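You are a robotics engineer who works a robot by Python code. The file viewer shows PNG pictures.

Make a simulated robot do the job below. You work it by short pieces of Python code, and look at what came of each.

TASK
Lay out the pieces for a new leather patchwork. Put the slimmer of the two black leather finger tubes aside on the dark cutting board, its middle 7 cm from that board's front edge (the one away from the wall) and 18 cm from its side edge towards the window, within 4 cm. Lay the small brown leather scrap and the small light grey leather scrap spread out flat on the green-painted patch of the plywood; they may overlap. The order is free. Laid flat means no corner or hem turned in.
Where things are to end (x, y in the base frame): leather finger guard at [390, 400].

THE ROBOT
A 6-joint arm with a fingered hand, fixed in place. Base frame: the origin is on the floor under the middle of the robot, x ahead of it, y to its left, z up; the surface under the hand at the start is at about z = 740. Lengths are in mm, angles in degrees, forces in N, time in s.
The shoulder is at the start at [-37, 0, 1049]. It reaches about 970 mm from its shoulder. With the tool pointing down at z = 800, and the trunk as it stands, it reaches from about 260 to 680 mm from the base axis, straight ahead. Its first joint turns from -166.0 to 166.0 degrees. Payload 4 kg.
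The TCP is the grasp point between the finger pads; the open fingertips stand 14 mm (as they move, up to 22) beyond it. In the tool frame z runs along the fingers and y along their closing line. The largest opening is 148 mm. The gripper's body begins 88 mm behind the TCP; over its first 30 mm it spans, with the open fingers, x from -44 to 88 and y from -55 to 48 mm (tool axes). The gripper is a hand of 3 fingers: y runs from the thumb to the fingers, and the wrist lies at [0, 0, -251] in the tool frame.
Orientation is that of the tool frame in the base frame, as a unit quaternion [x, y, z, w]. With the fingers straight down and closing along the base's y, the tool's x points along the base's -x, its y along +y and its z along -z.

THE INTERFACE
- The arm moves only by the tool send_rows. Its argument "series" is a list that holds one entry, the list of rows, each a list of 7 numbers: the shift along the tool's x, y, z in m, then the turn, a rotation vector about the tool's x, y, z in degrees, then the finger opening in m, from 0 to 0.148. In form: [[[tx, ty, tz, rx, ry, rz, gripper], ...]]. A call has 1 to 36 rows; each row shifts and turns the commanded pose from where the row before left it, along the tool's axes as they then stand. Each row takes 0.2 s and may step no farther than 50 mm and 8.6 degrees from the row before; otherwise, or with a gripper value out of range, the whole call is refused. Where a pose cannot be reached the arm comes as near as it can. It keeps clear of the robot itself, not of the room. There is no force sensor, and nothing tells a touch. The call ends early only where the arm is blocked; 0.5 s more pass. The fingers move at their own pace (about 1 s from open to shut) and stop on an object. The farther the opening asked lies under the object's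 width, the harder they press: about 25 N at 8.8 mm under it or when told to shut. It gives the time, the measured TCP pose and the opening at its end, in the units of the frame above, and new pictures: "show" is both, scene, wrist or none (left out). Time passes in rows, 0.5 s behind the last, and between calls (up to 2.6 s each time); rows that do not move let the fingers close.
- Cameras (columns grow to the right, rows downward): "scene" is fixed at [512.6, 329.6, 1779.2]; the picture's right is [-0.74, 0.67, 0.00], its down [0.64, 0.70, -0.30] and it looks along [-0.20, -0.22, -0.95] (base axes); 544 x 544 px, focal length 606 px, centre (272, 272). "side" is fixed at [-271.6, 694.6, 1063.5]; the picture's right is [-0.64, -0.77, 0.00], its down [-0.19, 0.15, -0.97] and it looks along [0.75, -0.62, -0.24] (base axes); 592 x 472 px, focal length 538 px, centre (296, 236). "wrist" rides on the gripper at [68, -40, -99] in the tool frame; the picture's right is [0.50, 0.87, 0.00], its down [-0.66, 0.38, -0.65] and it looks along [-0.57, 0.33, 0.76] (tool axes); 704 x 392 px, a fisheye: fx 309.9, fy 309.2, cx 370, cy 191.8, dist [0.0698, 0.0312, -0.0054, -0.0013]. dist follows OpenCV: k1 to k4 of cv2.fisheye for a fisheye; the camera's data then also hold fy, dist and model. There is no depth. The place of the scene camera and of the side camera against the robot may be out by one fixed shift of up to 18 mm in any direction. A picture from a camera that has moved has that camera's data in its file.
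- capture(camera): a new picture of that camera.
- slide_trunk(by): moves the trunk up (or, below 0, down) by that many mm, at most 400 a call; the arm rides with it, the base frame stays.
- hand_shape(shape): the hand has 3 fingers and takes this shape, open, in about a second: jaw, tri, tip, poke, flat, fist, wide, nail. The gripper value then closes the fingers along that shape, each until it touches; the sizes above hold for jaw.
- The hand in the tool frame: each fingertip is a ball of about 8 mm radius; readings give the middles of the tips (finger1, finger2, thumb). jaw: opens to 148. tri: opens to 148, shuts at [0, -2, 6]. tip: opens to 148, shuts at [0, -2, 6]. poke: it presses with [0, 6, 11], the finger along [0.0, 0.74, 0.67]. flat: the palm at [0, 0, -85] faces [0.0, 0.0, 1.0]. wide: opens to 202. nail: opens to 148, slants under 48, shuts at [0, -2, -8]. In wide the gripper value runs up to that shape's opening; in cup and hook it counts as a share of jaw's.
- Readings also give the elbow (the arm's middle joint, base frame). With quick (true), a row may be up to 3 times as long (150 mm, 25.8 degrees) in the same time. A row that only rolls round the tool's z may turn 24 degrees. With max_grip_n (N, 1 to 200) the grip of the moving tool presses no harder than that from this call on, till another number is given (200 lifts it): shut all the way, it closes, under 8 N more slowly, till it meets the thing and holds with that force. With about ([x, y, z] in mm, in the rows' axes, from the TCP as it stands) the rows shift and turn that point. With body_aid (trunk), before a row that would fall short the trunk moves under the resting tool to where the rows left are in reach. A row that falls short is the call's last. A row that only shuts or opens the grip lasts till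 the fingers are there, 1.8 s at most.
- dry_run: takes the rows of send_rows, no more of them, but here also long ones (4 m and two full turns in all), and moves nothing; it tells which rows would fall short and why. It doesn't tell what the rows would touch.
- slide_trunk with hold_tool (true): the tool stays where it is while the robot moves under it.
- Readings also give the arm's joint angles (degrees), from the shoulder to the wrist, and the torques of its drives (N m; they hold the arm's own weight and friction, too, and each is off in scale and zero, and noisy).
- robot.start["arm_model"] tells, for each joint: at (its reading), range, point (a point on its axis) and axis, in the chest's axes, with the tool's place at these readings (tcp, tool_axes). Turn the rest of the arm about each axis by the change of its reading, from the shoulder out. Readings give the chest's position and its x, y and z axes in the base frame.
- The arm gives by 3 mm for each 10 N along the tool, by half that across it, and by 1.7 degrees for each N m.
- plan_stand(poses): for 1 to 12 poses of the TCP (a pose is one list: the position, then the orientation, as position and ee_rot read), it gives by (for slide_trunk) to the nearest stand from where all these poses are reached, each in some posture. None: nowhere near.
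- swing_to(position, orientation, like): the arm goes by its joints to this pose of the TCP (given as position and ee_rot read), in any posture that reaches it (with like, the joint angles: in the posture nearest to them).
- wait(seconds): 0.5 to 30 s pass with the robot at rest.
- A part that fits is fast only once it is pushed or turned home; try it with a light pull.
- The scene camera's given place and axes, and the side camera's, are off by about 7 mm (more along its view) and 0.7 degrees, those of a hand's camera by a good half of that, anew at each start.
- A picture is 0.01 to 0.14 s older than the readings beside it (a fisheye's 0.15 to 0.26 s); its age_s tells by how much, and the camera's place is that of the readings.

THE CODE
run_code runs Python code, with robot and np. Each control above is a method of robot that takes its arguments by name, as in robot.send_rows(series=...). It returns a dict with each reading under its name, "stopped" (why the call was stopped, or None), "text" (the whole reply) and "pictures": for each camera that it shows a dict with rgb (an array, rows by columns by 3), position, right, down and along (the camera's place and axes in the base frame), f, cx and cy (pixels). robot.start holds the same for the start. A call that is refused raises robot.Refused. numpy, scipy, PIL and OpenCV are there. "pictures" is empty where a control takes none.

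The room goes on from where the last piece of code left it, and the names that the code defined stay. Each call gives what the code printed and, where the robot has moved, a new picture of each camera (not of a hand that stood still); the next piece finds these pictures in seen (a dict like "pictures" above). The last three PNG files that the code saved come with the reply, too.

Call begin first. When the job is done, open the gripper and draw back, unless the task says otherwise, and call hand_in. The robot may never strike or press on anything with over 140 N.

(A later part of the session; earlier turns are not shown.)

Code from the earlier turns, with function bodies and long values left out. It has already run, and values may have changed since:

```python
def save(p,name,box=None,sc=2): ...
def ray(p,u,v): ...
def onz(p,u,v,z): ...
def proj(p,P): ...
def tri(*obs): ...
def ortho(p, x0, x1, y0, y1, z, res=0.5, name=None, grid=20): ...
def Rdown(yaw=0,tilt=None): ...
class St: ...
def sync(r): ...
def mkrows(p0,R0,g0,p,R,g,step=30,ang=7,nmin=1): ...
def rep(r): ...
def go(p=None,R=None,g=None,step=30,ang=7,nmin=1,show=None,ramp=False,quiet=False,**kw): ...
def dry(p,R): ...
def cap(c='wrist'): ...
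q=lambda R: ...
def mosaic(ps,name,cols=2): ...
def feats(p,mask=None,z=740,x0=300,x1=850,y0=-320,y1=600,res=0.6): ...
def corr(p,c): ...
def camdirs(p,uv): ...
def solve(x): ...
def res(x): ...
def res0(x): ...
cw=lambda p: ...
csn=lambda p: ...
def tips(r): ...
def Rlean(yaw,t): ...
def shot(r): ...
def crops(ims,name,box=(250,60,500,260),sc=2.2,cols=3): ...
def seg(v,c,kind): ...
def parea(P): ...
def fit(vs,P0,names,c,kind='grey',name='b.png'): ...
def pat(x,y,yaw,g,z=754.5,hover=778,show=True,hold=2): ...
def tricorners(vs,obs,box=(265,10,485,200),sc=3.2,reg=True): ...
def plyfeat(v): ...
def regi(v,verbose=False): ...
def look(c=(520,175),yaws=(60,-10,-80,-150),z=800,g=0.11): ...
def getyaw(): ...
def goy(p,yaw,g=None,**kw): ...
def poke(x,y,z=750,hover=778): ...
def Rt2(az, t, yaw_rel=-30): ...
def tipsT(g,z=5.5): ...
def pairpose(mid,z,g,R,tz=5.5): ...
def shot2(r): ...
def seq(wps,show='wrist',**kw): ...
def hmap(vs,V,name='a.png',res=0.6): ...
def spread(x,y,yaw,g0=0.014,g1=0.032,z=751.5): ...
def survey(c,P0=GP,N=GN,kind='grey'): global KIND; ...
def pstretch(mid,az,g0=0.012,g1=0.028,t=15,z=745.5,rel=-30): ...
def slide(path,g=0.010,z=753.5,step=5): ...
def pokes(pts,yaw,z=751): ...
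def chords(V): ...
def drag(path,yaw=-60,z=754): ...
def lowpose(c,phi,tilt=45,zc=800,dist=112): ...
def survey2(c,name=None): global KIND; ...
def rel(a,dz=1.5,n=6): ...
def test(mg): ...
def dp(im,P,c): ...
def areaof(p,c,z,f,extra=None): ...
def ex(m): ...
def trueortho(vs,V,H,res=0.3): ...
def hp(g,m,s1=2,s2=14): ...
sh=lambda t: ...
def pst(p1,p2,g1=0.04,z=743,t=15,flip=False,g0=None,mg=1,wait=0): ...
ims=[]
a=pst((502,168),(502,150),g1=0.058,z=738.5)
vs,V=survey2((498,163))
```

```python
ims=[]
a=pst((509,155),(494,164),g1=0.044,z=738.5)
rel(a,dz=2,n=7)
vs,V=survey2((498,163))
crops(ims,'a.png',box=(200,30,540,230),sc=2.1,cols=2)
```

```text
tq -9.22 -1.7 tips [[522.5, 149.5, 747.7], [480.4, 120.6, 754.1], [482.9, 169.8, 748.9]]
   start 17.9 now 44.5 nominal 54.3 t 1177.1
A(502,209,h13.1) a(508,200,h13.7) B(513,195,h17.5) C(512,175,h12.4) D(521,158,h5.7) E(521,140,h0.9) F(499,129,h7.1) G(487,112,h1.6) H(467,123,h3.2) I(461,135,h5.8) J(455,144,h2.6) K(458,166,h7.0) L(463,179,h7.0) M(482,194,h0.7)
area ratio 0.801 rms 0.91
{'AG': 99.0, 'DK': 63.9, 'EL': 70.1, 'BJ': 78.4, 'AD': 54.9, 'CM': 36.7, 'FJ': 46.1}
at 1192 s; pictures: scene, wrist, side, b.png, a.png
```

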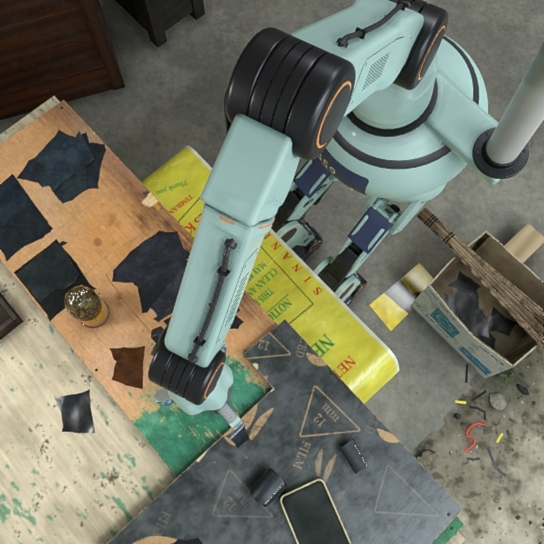

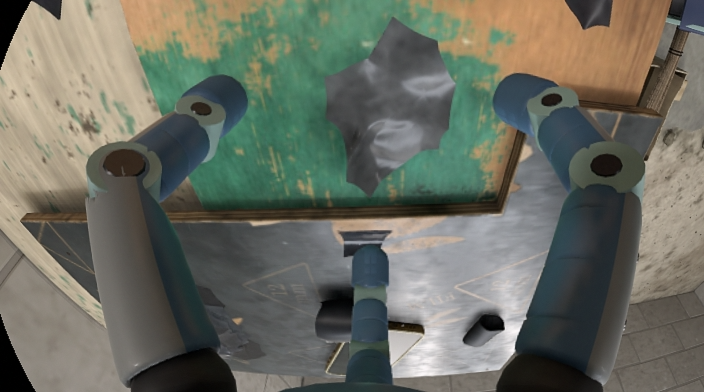

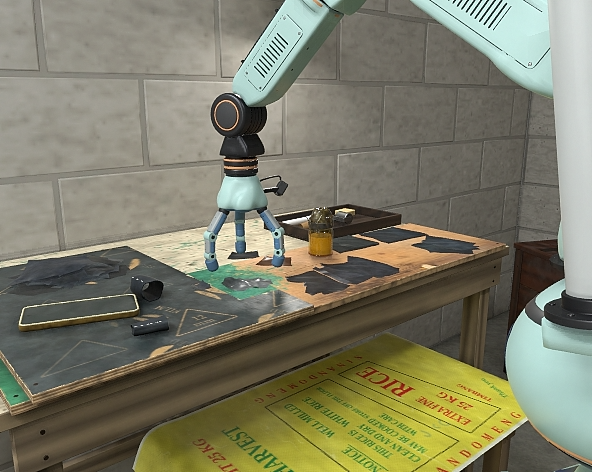

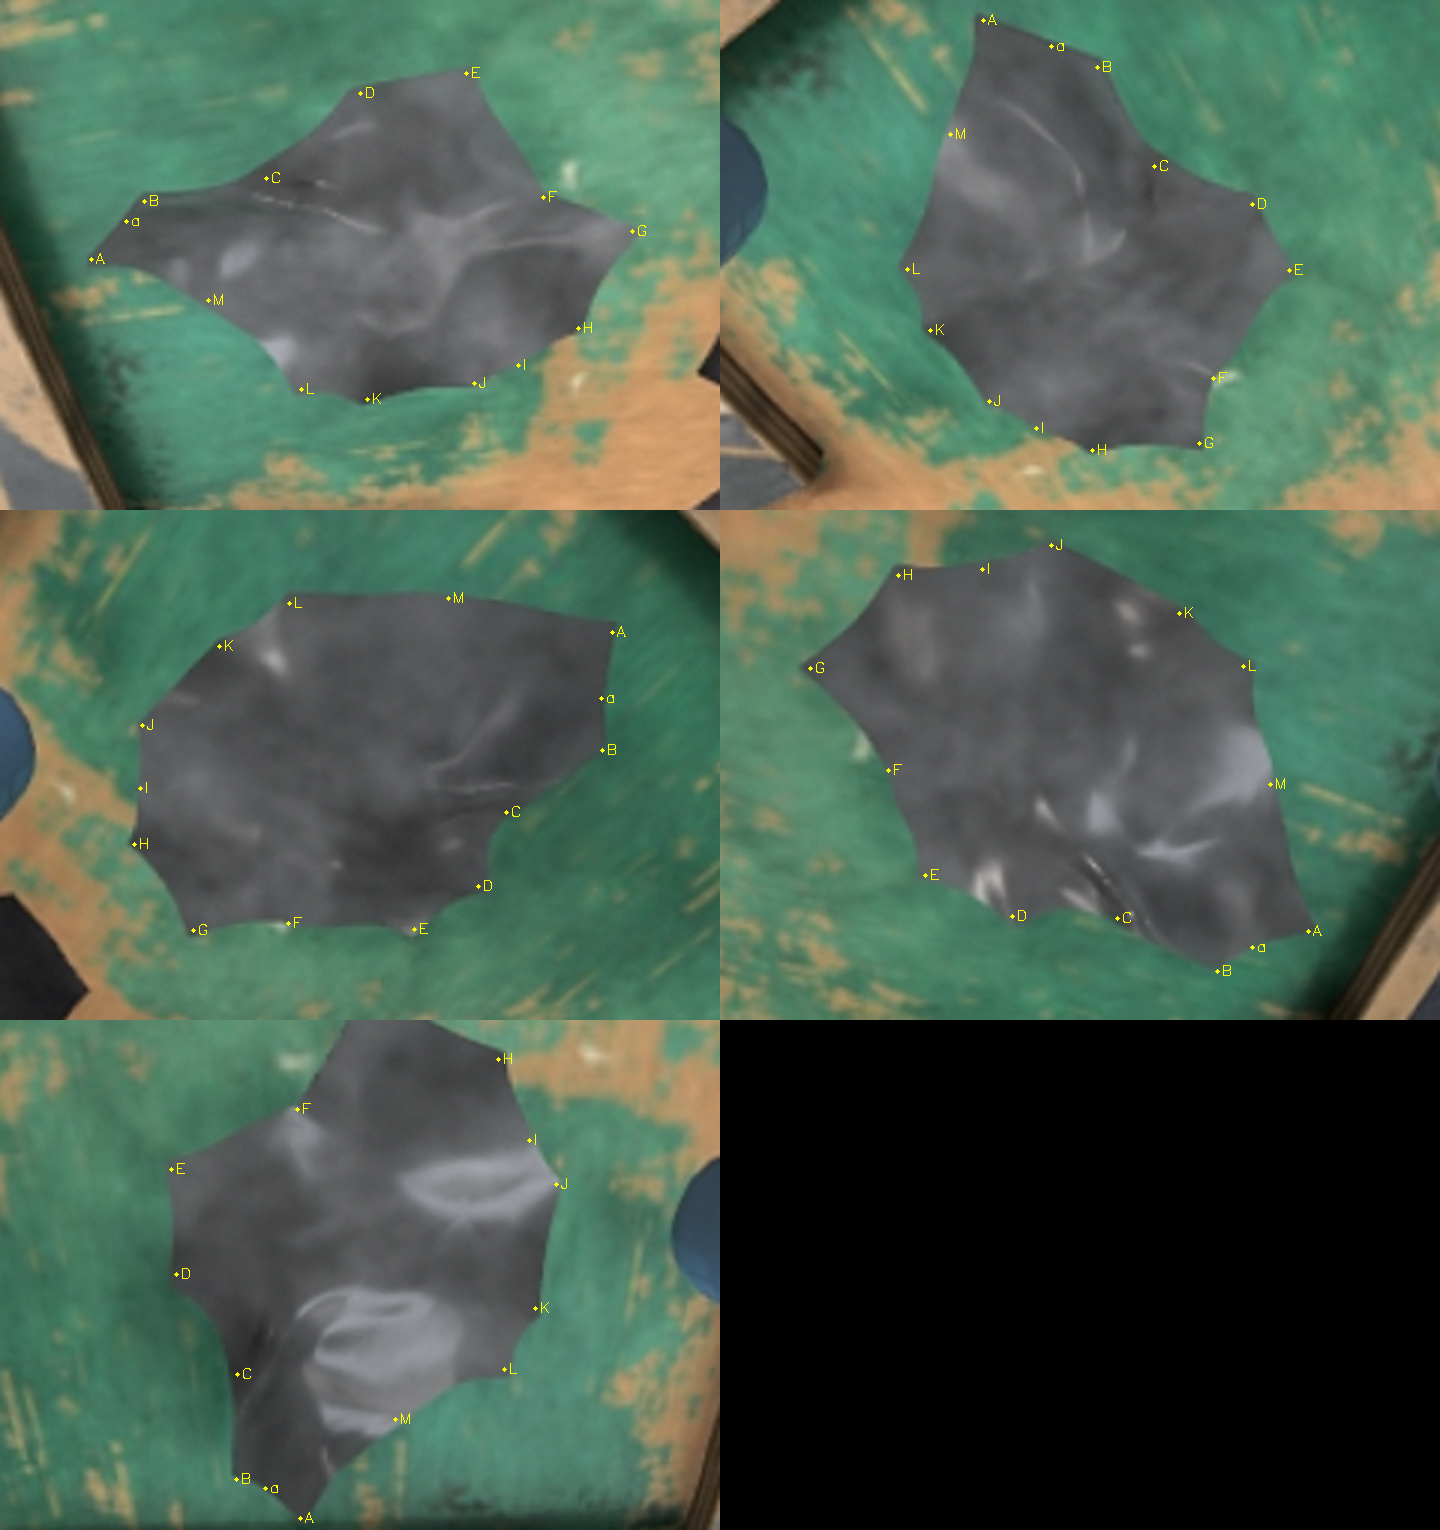

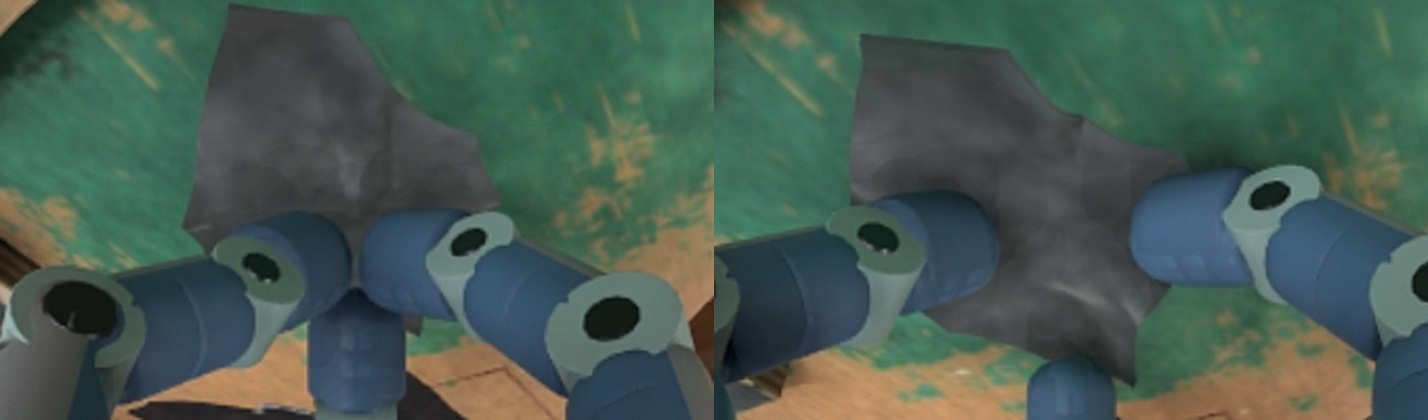

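```python
ims=[]
a=pst((499,177),(494,160),g1=0.052,z=738.5)
rel(a,dz=2,n=7)
vs,V=survey2((494,163))
crops(ims,'a.png',box=(200,30,540,230),sc=2.1,cols=2)
```

```text
tq -5.56 1.09 tips [[502.7, 193.5, 749.8], [545.5, 157.3, 759.2], [490.5, 145.2, 750.9]]
   start 18.2 now 49.9 nominal 61.2 t 1199.4
A(501,206,h9.8) a(508,197,h11.1) B(513,193,h16.0) C(512,171,h13.6) D(522,155,h7.1) E(522,138,h2.0) F(500,124,h5.8) G(489,107,h3.4) H(468,117,h3.6) I(464,128,h5.5) J(457,138,h2.6) K(459,160,h7.7) L(462,172,h7.3) M(481,189,h0.9)
area ratio 0.806 rms 0.92
{'AG': 99.9, 'DK': 63.4, 'EL': 68.9, 'BJ': 79.3, 'AD': 54.8, 'CM': 37.6, 'FJ': 45.9}
at 1214 s; pictures: scene, wrist, side, b.png, a.png
```

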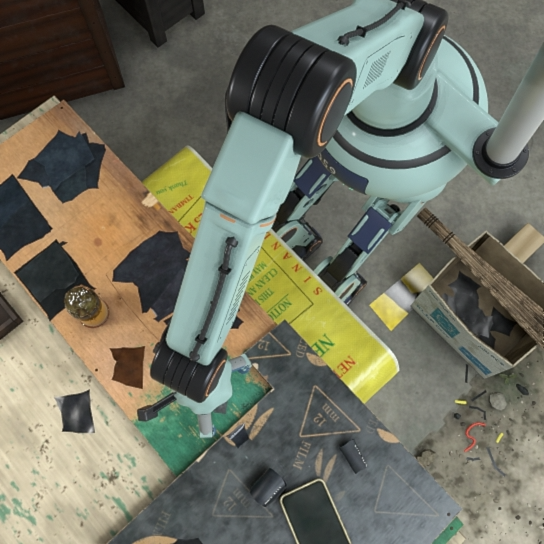

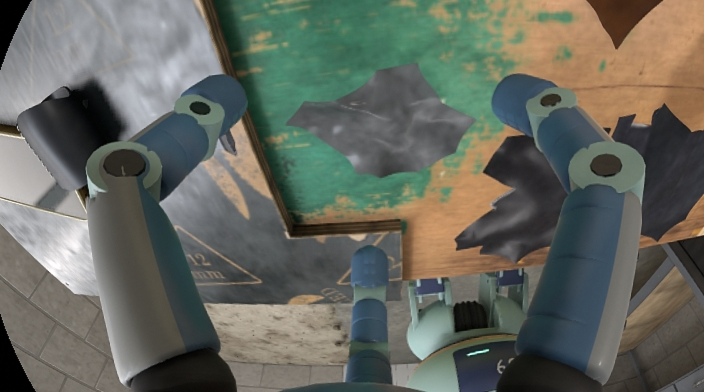

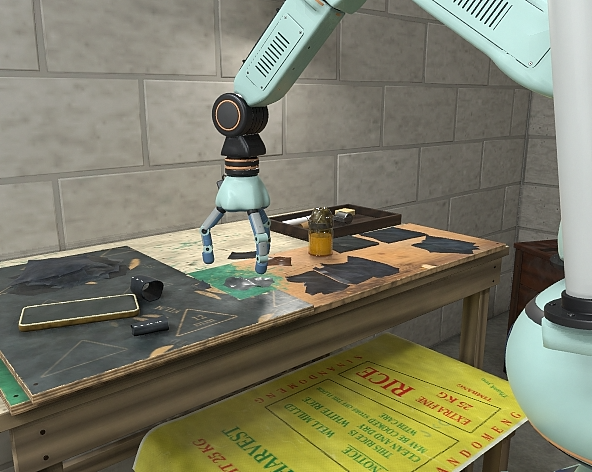

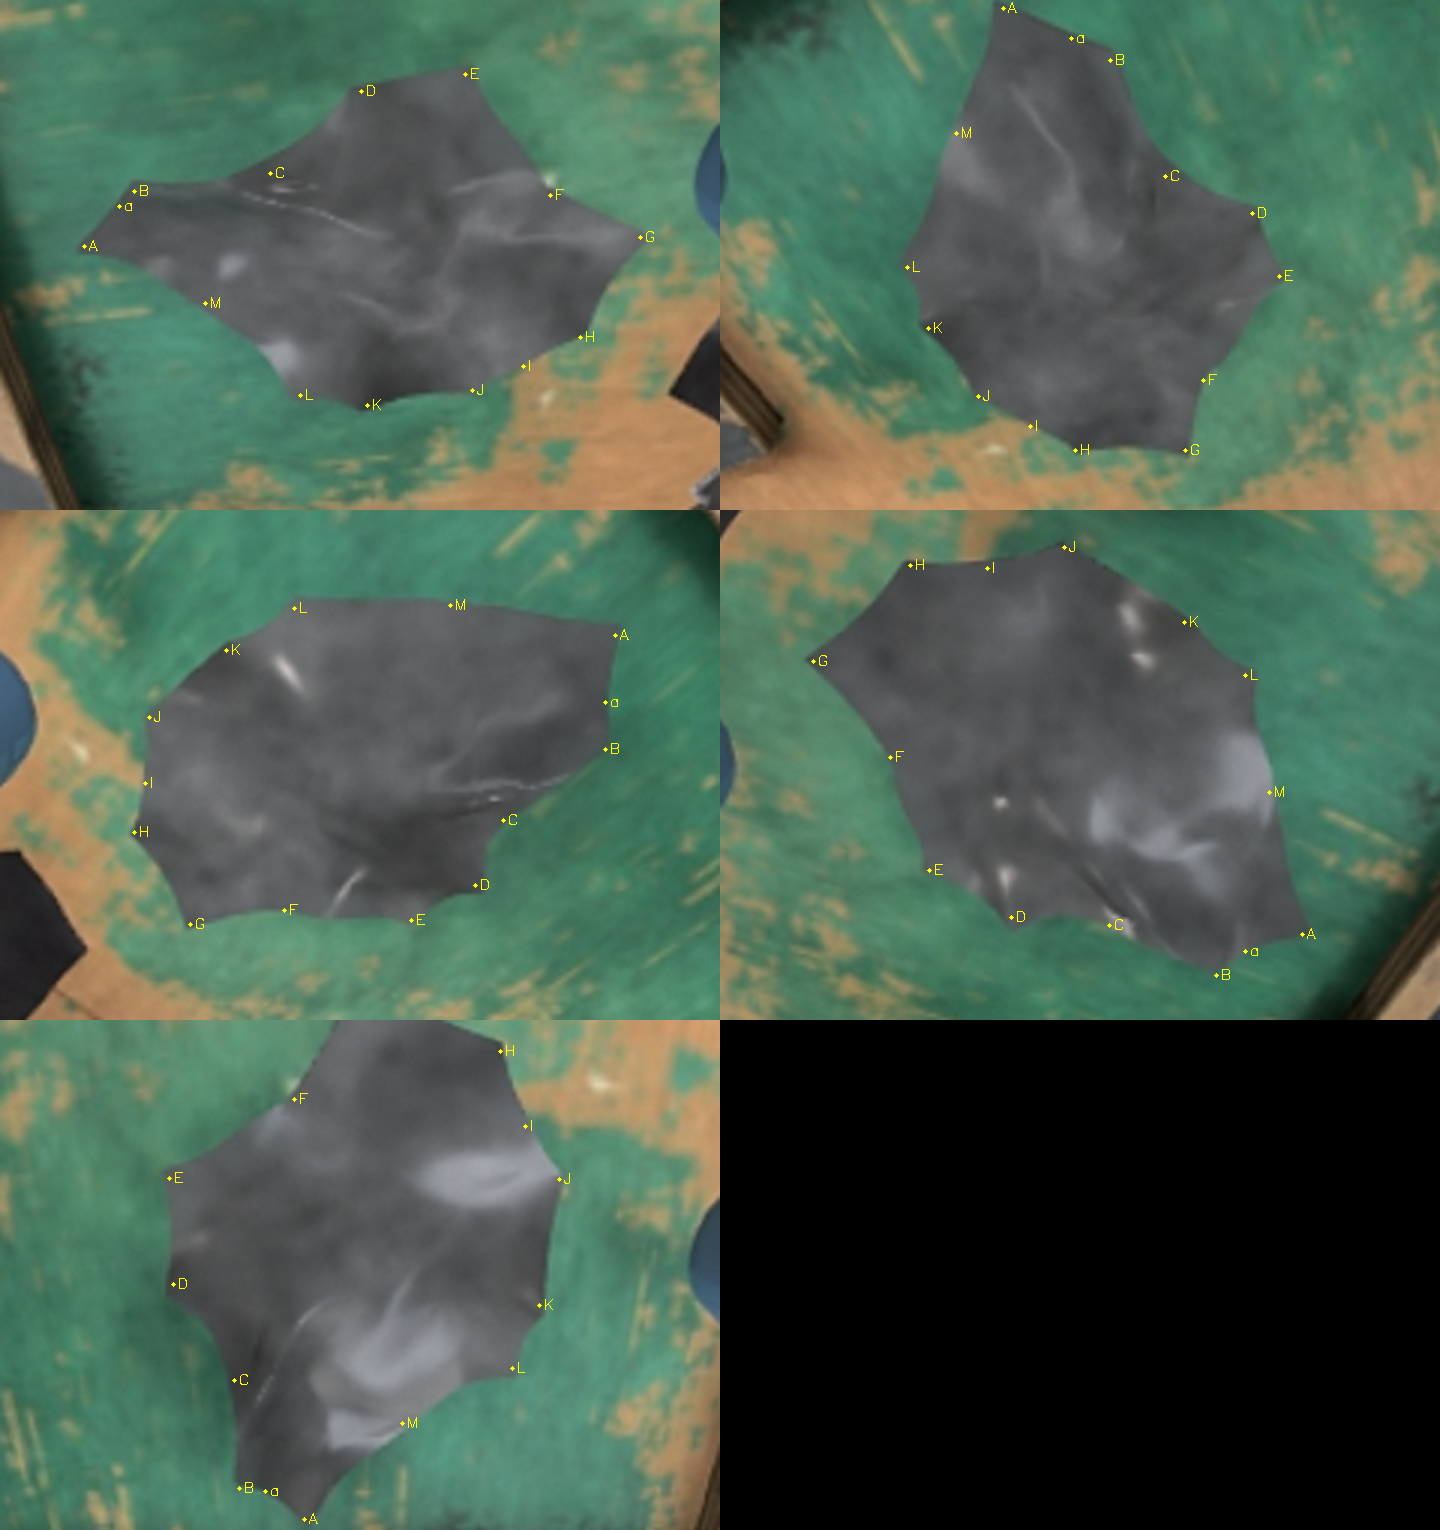

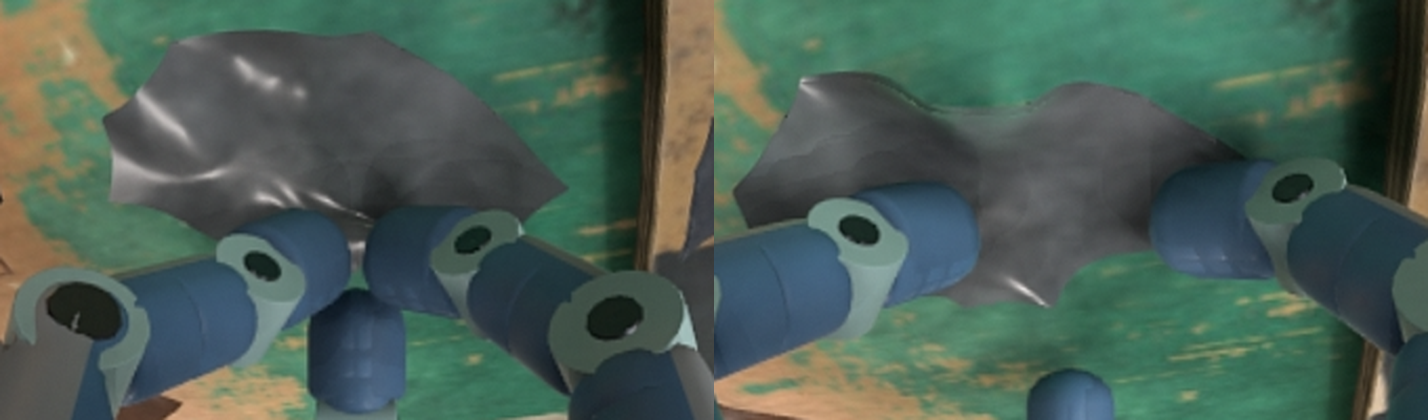

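```python
ims=[]
pokes([(507,177)],-30,z=752)
vs,V,H=survey((494,160));chords(V)
```

```text
tq -14.61 -5.28 tip [508.01 178.46 750.5 ]
A(502,204,h8.0) a(509,195,h9.4) B(513,190,h14.5) C(512,168,h12.0) D(521,153,h6.5) E(520,135,h2.3) F(498,122,h5.9) G(487,105,h3.3) H(466,117,h4.0) I(462,127,h5.4) J(455,138,h2.1) K(458,160,h8.2) L(462,172,h7.7) M(481,187,h0.8)
area ratio 0.81 rms 0.94
height pct 50/90/max [ 4.  9. 12.]
{'AG': 100.4, 'DK': 63.3, 'EL': 68.8, 'BJ': 79.2, 'AD': 54.7, 'CM': 38.1, 'FJ': 46.2}
at 1242 s; pictures: scene, wrist, side, b.png, a.png
```

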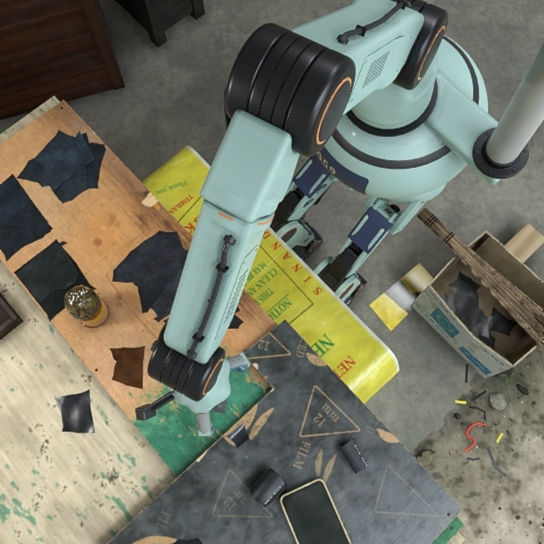

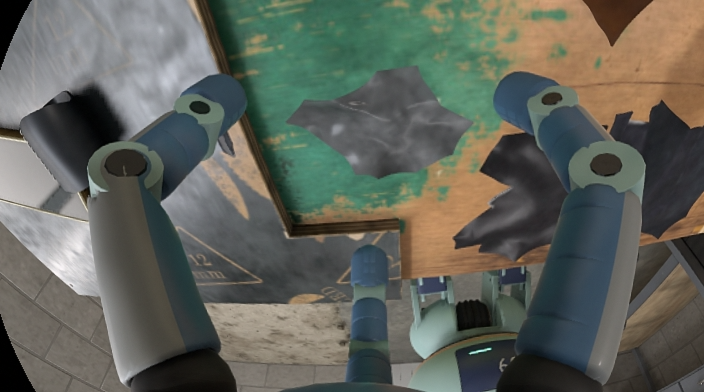

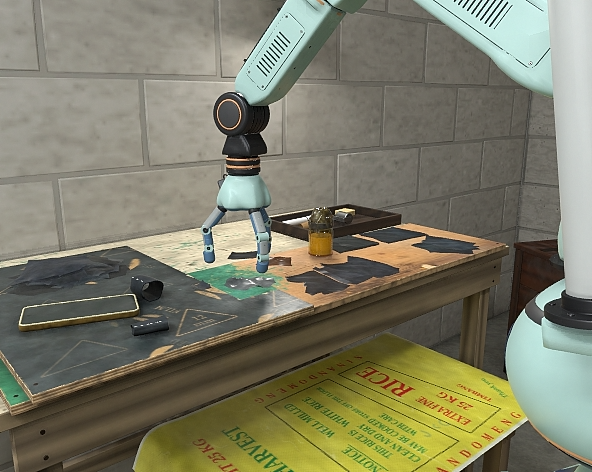

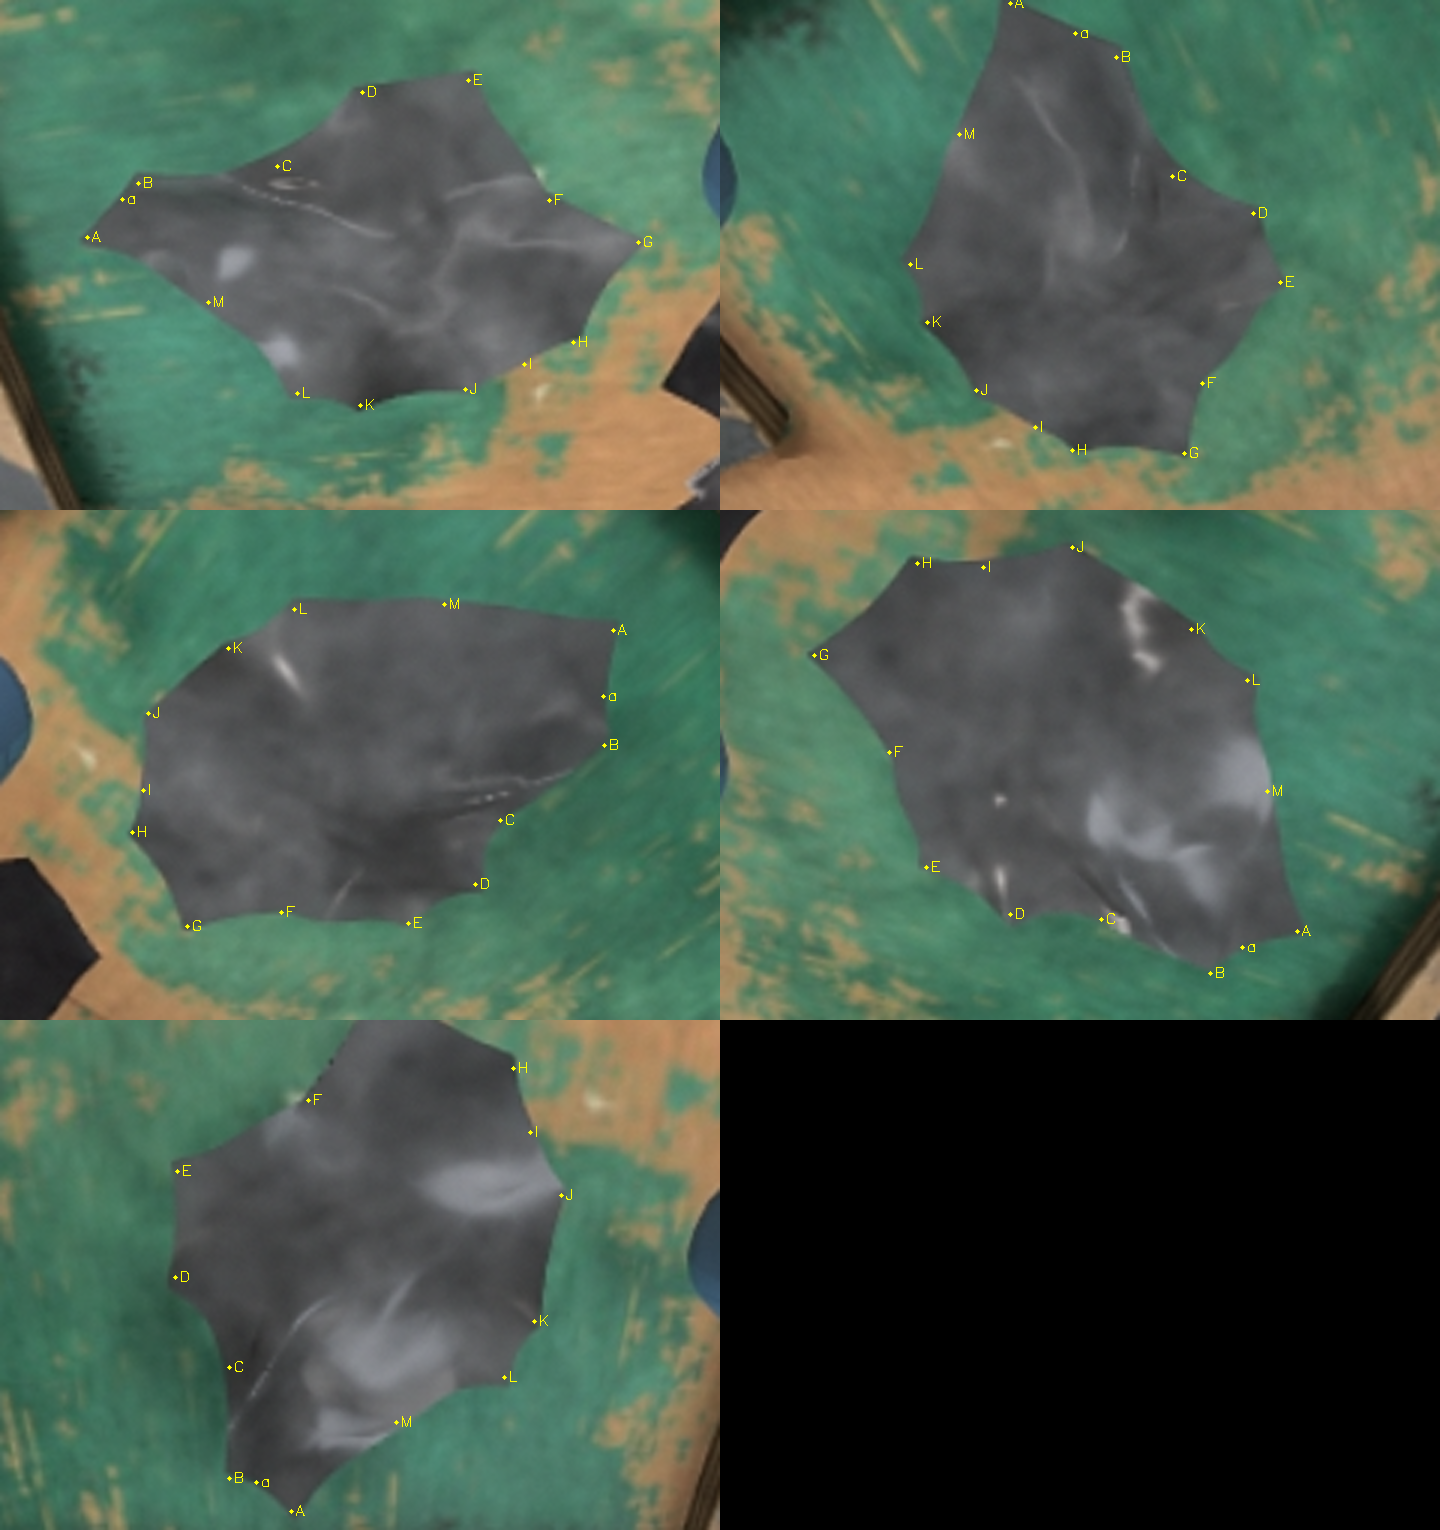

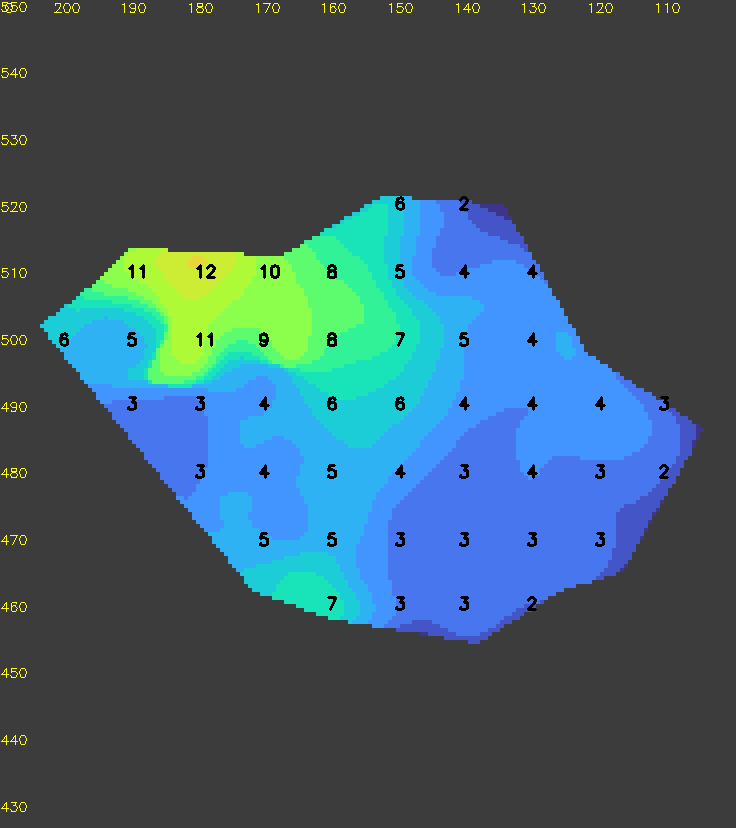

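```python
ims=[]
a=pst((507,160),(497,175),g1=0.044,z=738.5)
rel(a,dz=2,n=7)
vs,V=survey2((494,160))
crops(ims,'a.png',box=(200,30,540,230),sc=2.1,cols=2)
```

```text
tq -11.19 -3.19 tips [[517.4, 150.7, 749.0], [468.3, 142.8, 757.0], [490.4, 187.3, 749.1]]
   start 22.4 now 45.6 nominal 54.3 t 1247.9
A(494,207,h8.4) a(501,198,h9.0) B(506,194,h13.1) C(504,170,h8.1) D(517,157,h3.5) E(516,138,h1.9) F(494,127,h7.9) G(482,109,h7.4) H(460,120,h1.7) I(459,127,h2.3) J(450,143,h1.0) K(454,160,h12.2) L(458,174,h15.7) M(475,192,h2.5)
area ratio 0.786 rms 1.0
{'AG': 99.0, 'DK': 63.8, 'EL': 69.1, 'BJ': 76.8, 'AD': 55.7, 'CM': 36.9, 'FJ': 46.6}
at 1262 s; pictures: scene, wrist, side, b.png, a.png
```

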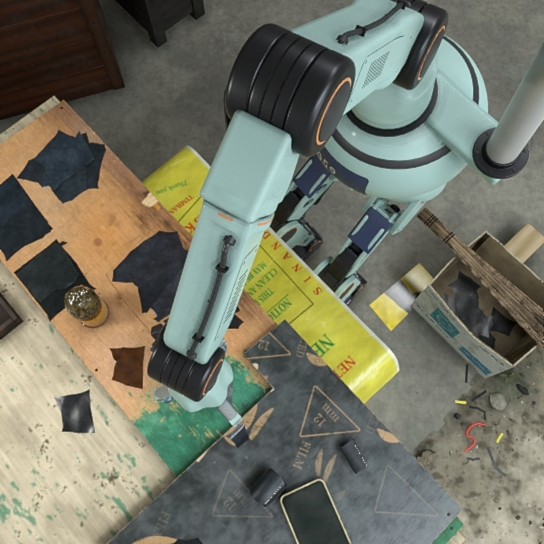

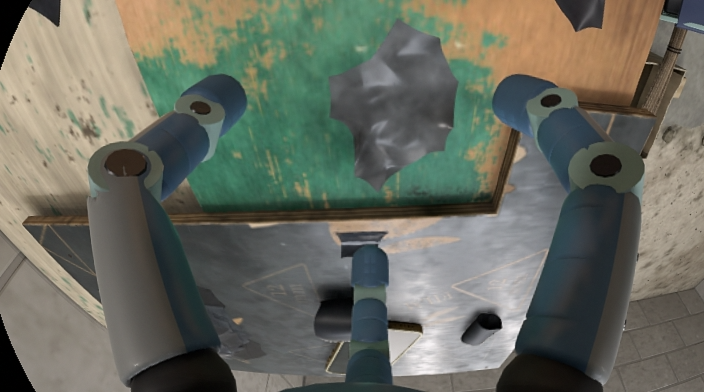

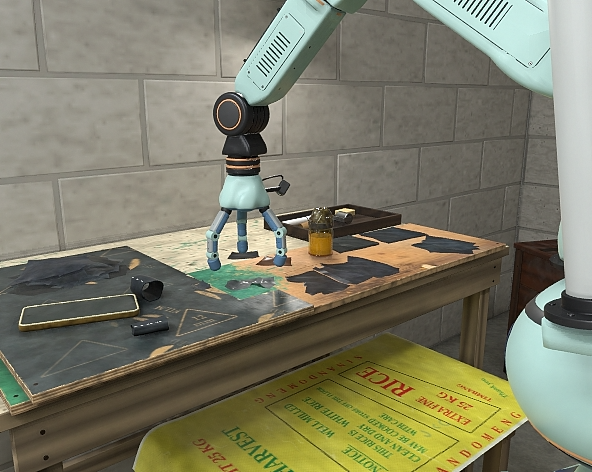

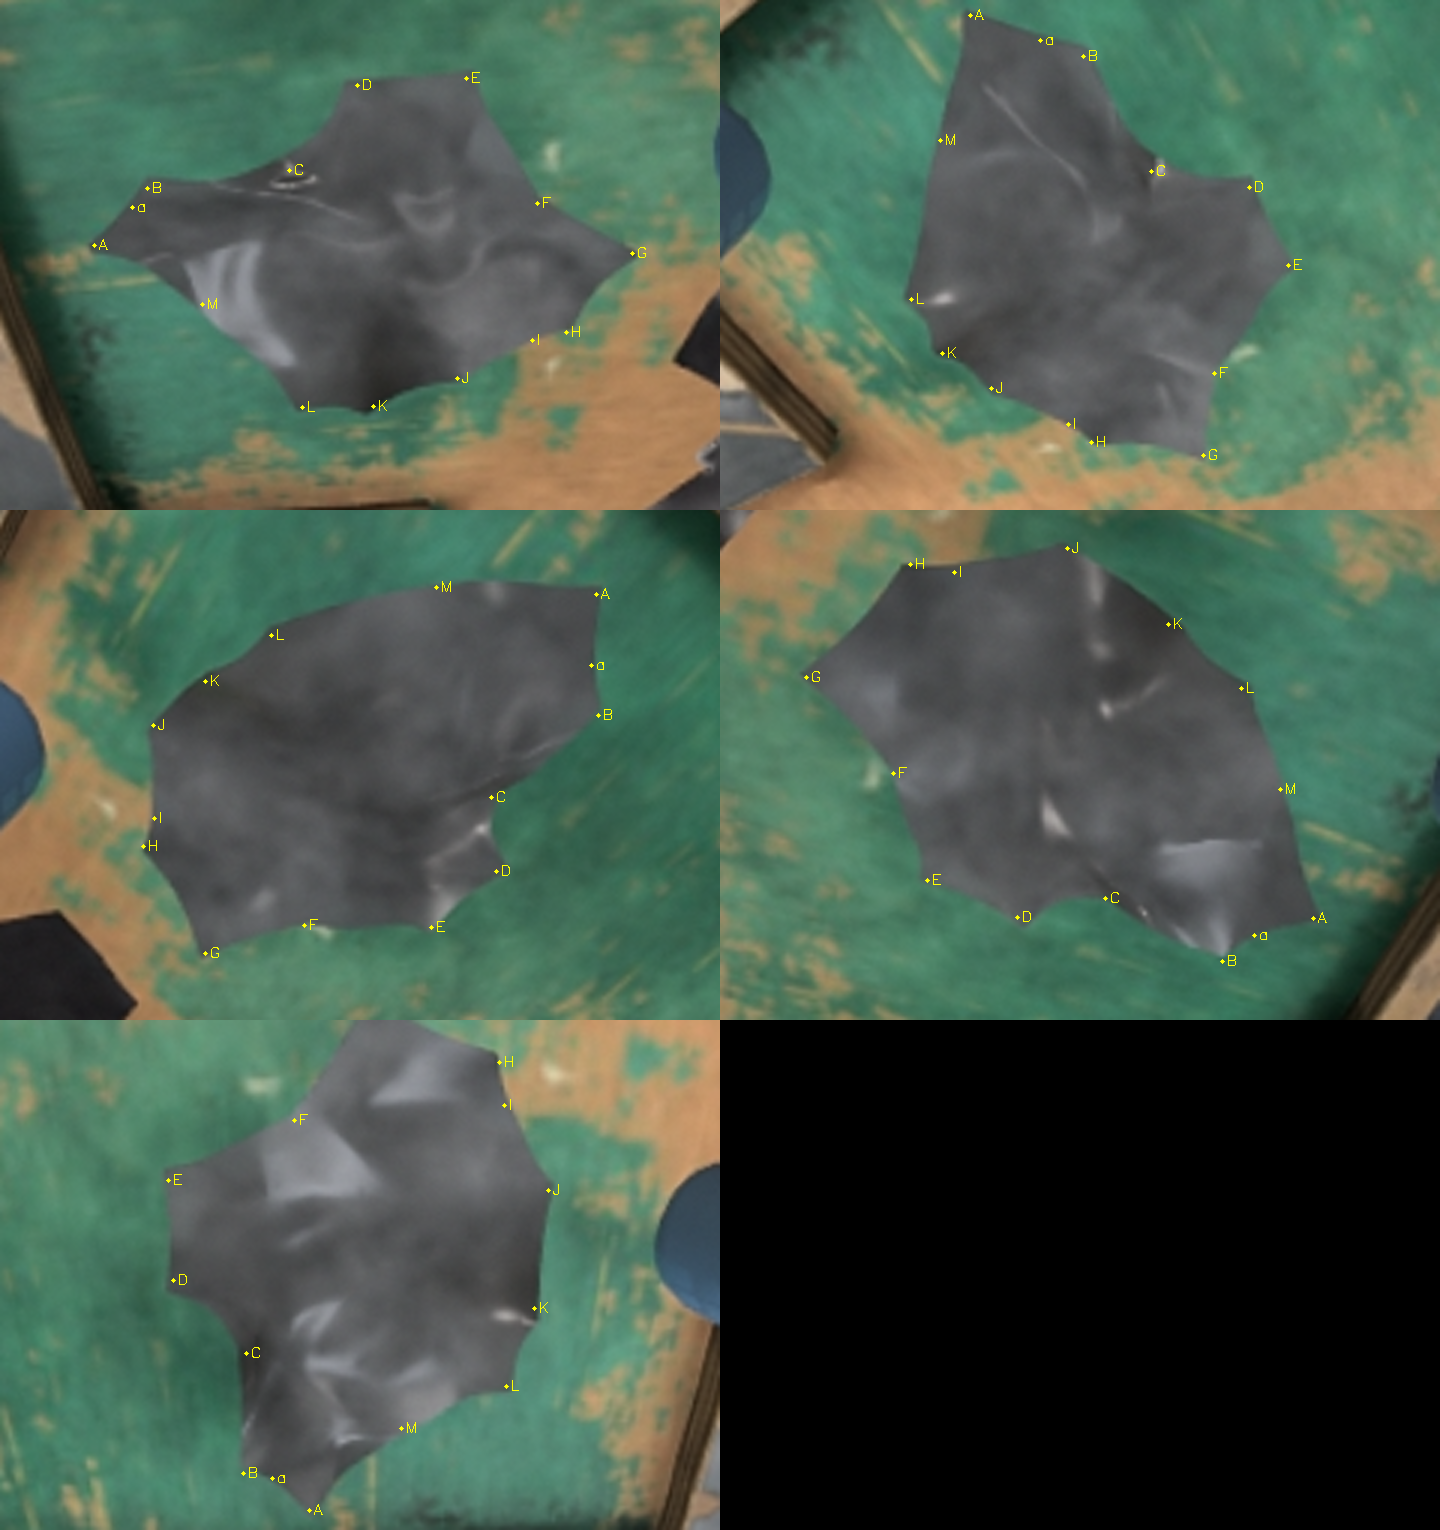

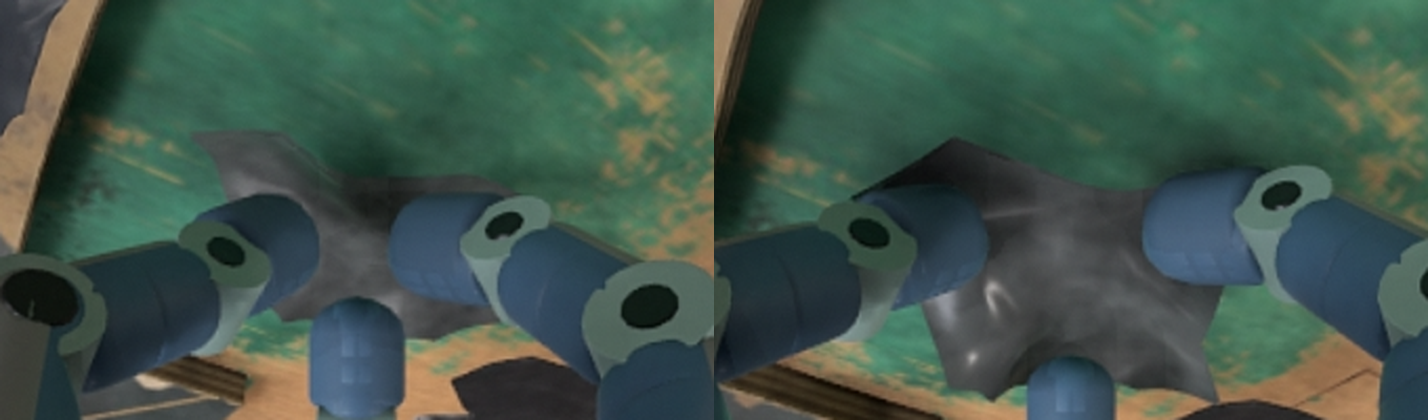

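```python
def sp3(c,yaw,g1=0.04,z=745,g0=0.004):
    goy([c[0],c[1],800],yaw,g=g0,max_grip_n=200)
    go([*c,780],nmin=4,quiet=True); r=go([*c,770],step=5,quiet=True); ims.append(cw(cap()));T=tips(r);L=np.linalg.norm(T[0]-T[2])
    dg=g1-g0;P=lambda zz,g:([c[0],c[1],zz],g)
    r=seq([(*P(756,g0),5),(*P(z+3,g0),1),(*P(z,g0+.004),1),(*P(z,g0+dg*.4),1),(*P(z,g0+dg*.7),1),(*P(z,g1),1)],max_grip_n=1);shot2(r)
    T=tips(r);print('   start',round(L,1),'now',np.round([np.linalg.norm(T[i]-T[i-1]) for i in range(3)],1),'nominal',round(16+870*g1,1))
    seq([(*P(z+14,g1),7),(*P(785,g1+.01),3)])
ims=[]
sp3((488,158),-50,g1=0.042,z=745)
vs,V=survey2((488,160))
crops(ims,'a.png',box=(200,30,540,250),sc=2.1,cols=2)
```

```text
tq -6.64 -0.2 tips [[485.8, 187.0, 750.5], [520.4, 149.6, 750.0], [470.3, 142.0, 751.3]]
   start 16.4 now [47.6 51.  50.6] nominal 52.5
A(490,209,h10.4) a(496,201,h11.5) B(502,195,h15.6) C(501,171,h9.8) D(514,160,h3.3) E(514,141,h1.9) F(493,129,h7.8) G(482,110,h7.3) H(460,119,h2.7) I(457,129,h4.3) J(448,141,h3.7) K(451,162,h10.5) L(454,175,h10.1) M(471,192,h-0.6)
area ratio 0.788 rms 0.99
{'AG': 99.5, 'DK': 63.1, 'EL': 68.6, 'BJ': 77.1, 'AD': 55.1, 'CM': 37.6, 'FJ': 46.6}
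at 1285 s; pictures: scene, wrist, side, b.png, a.png
```

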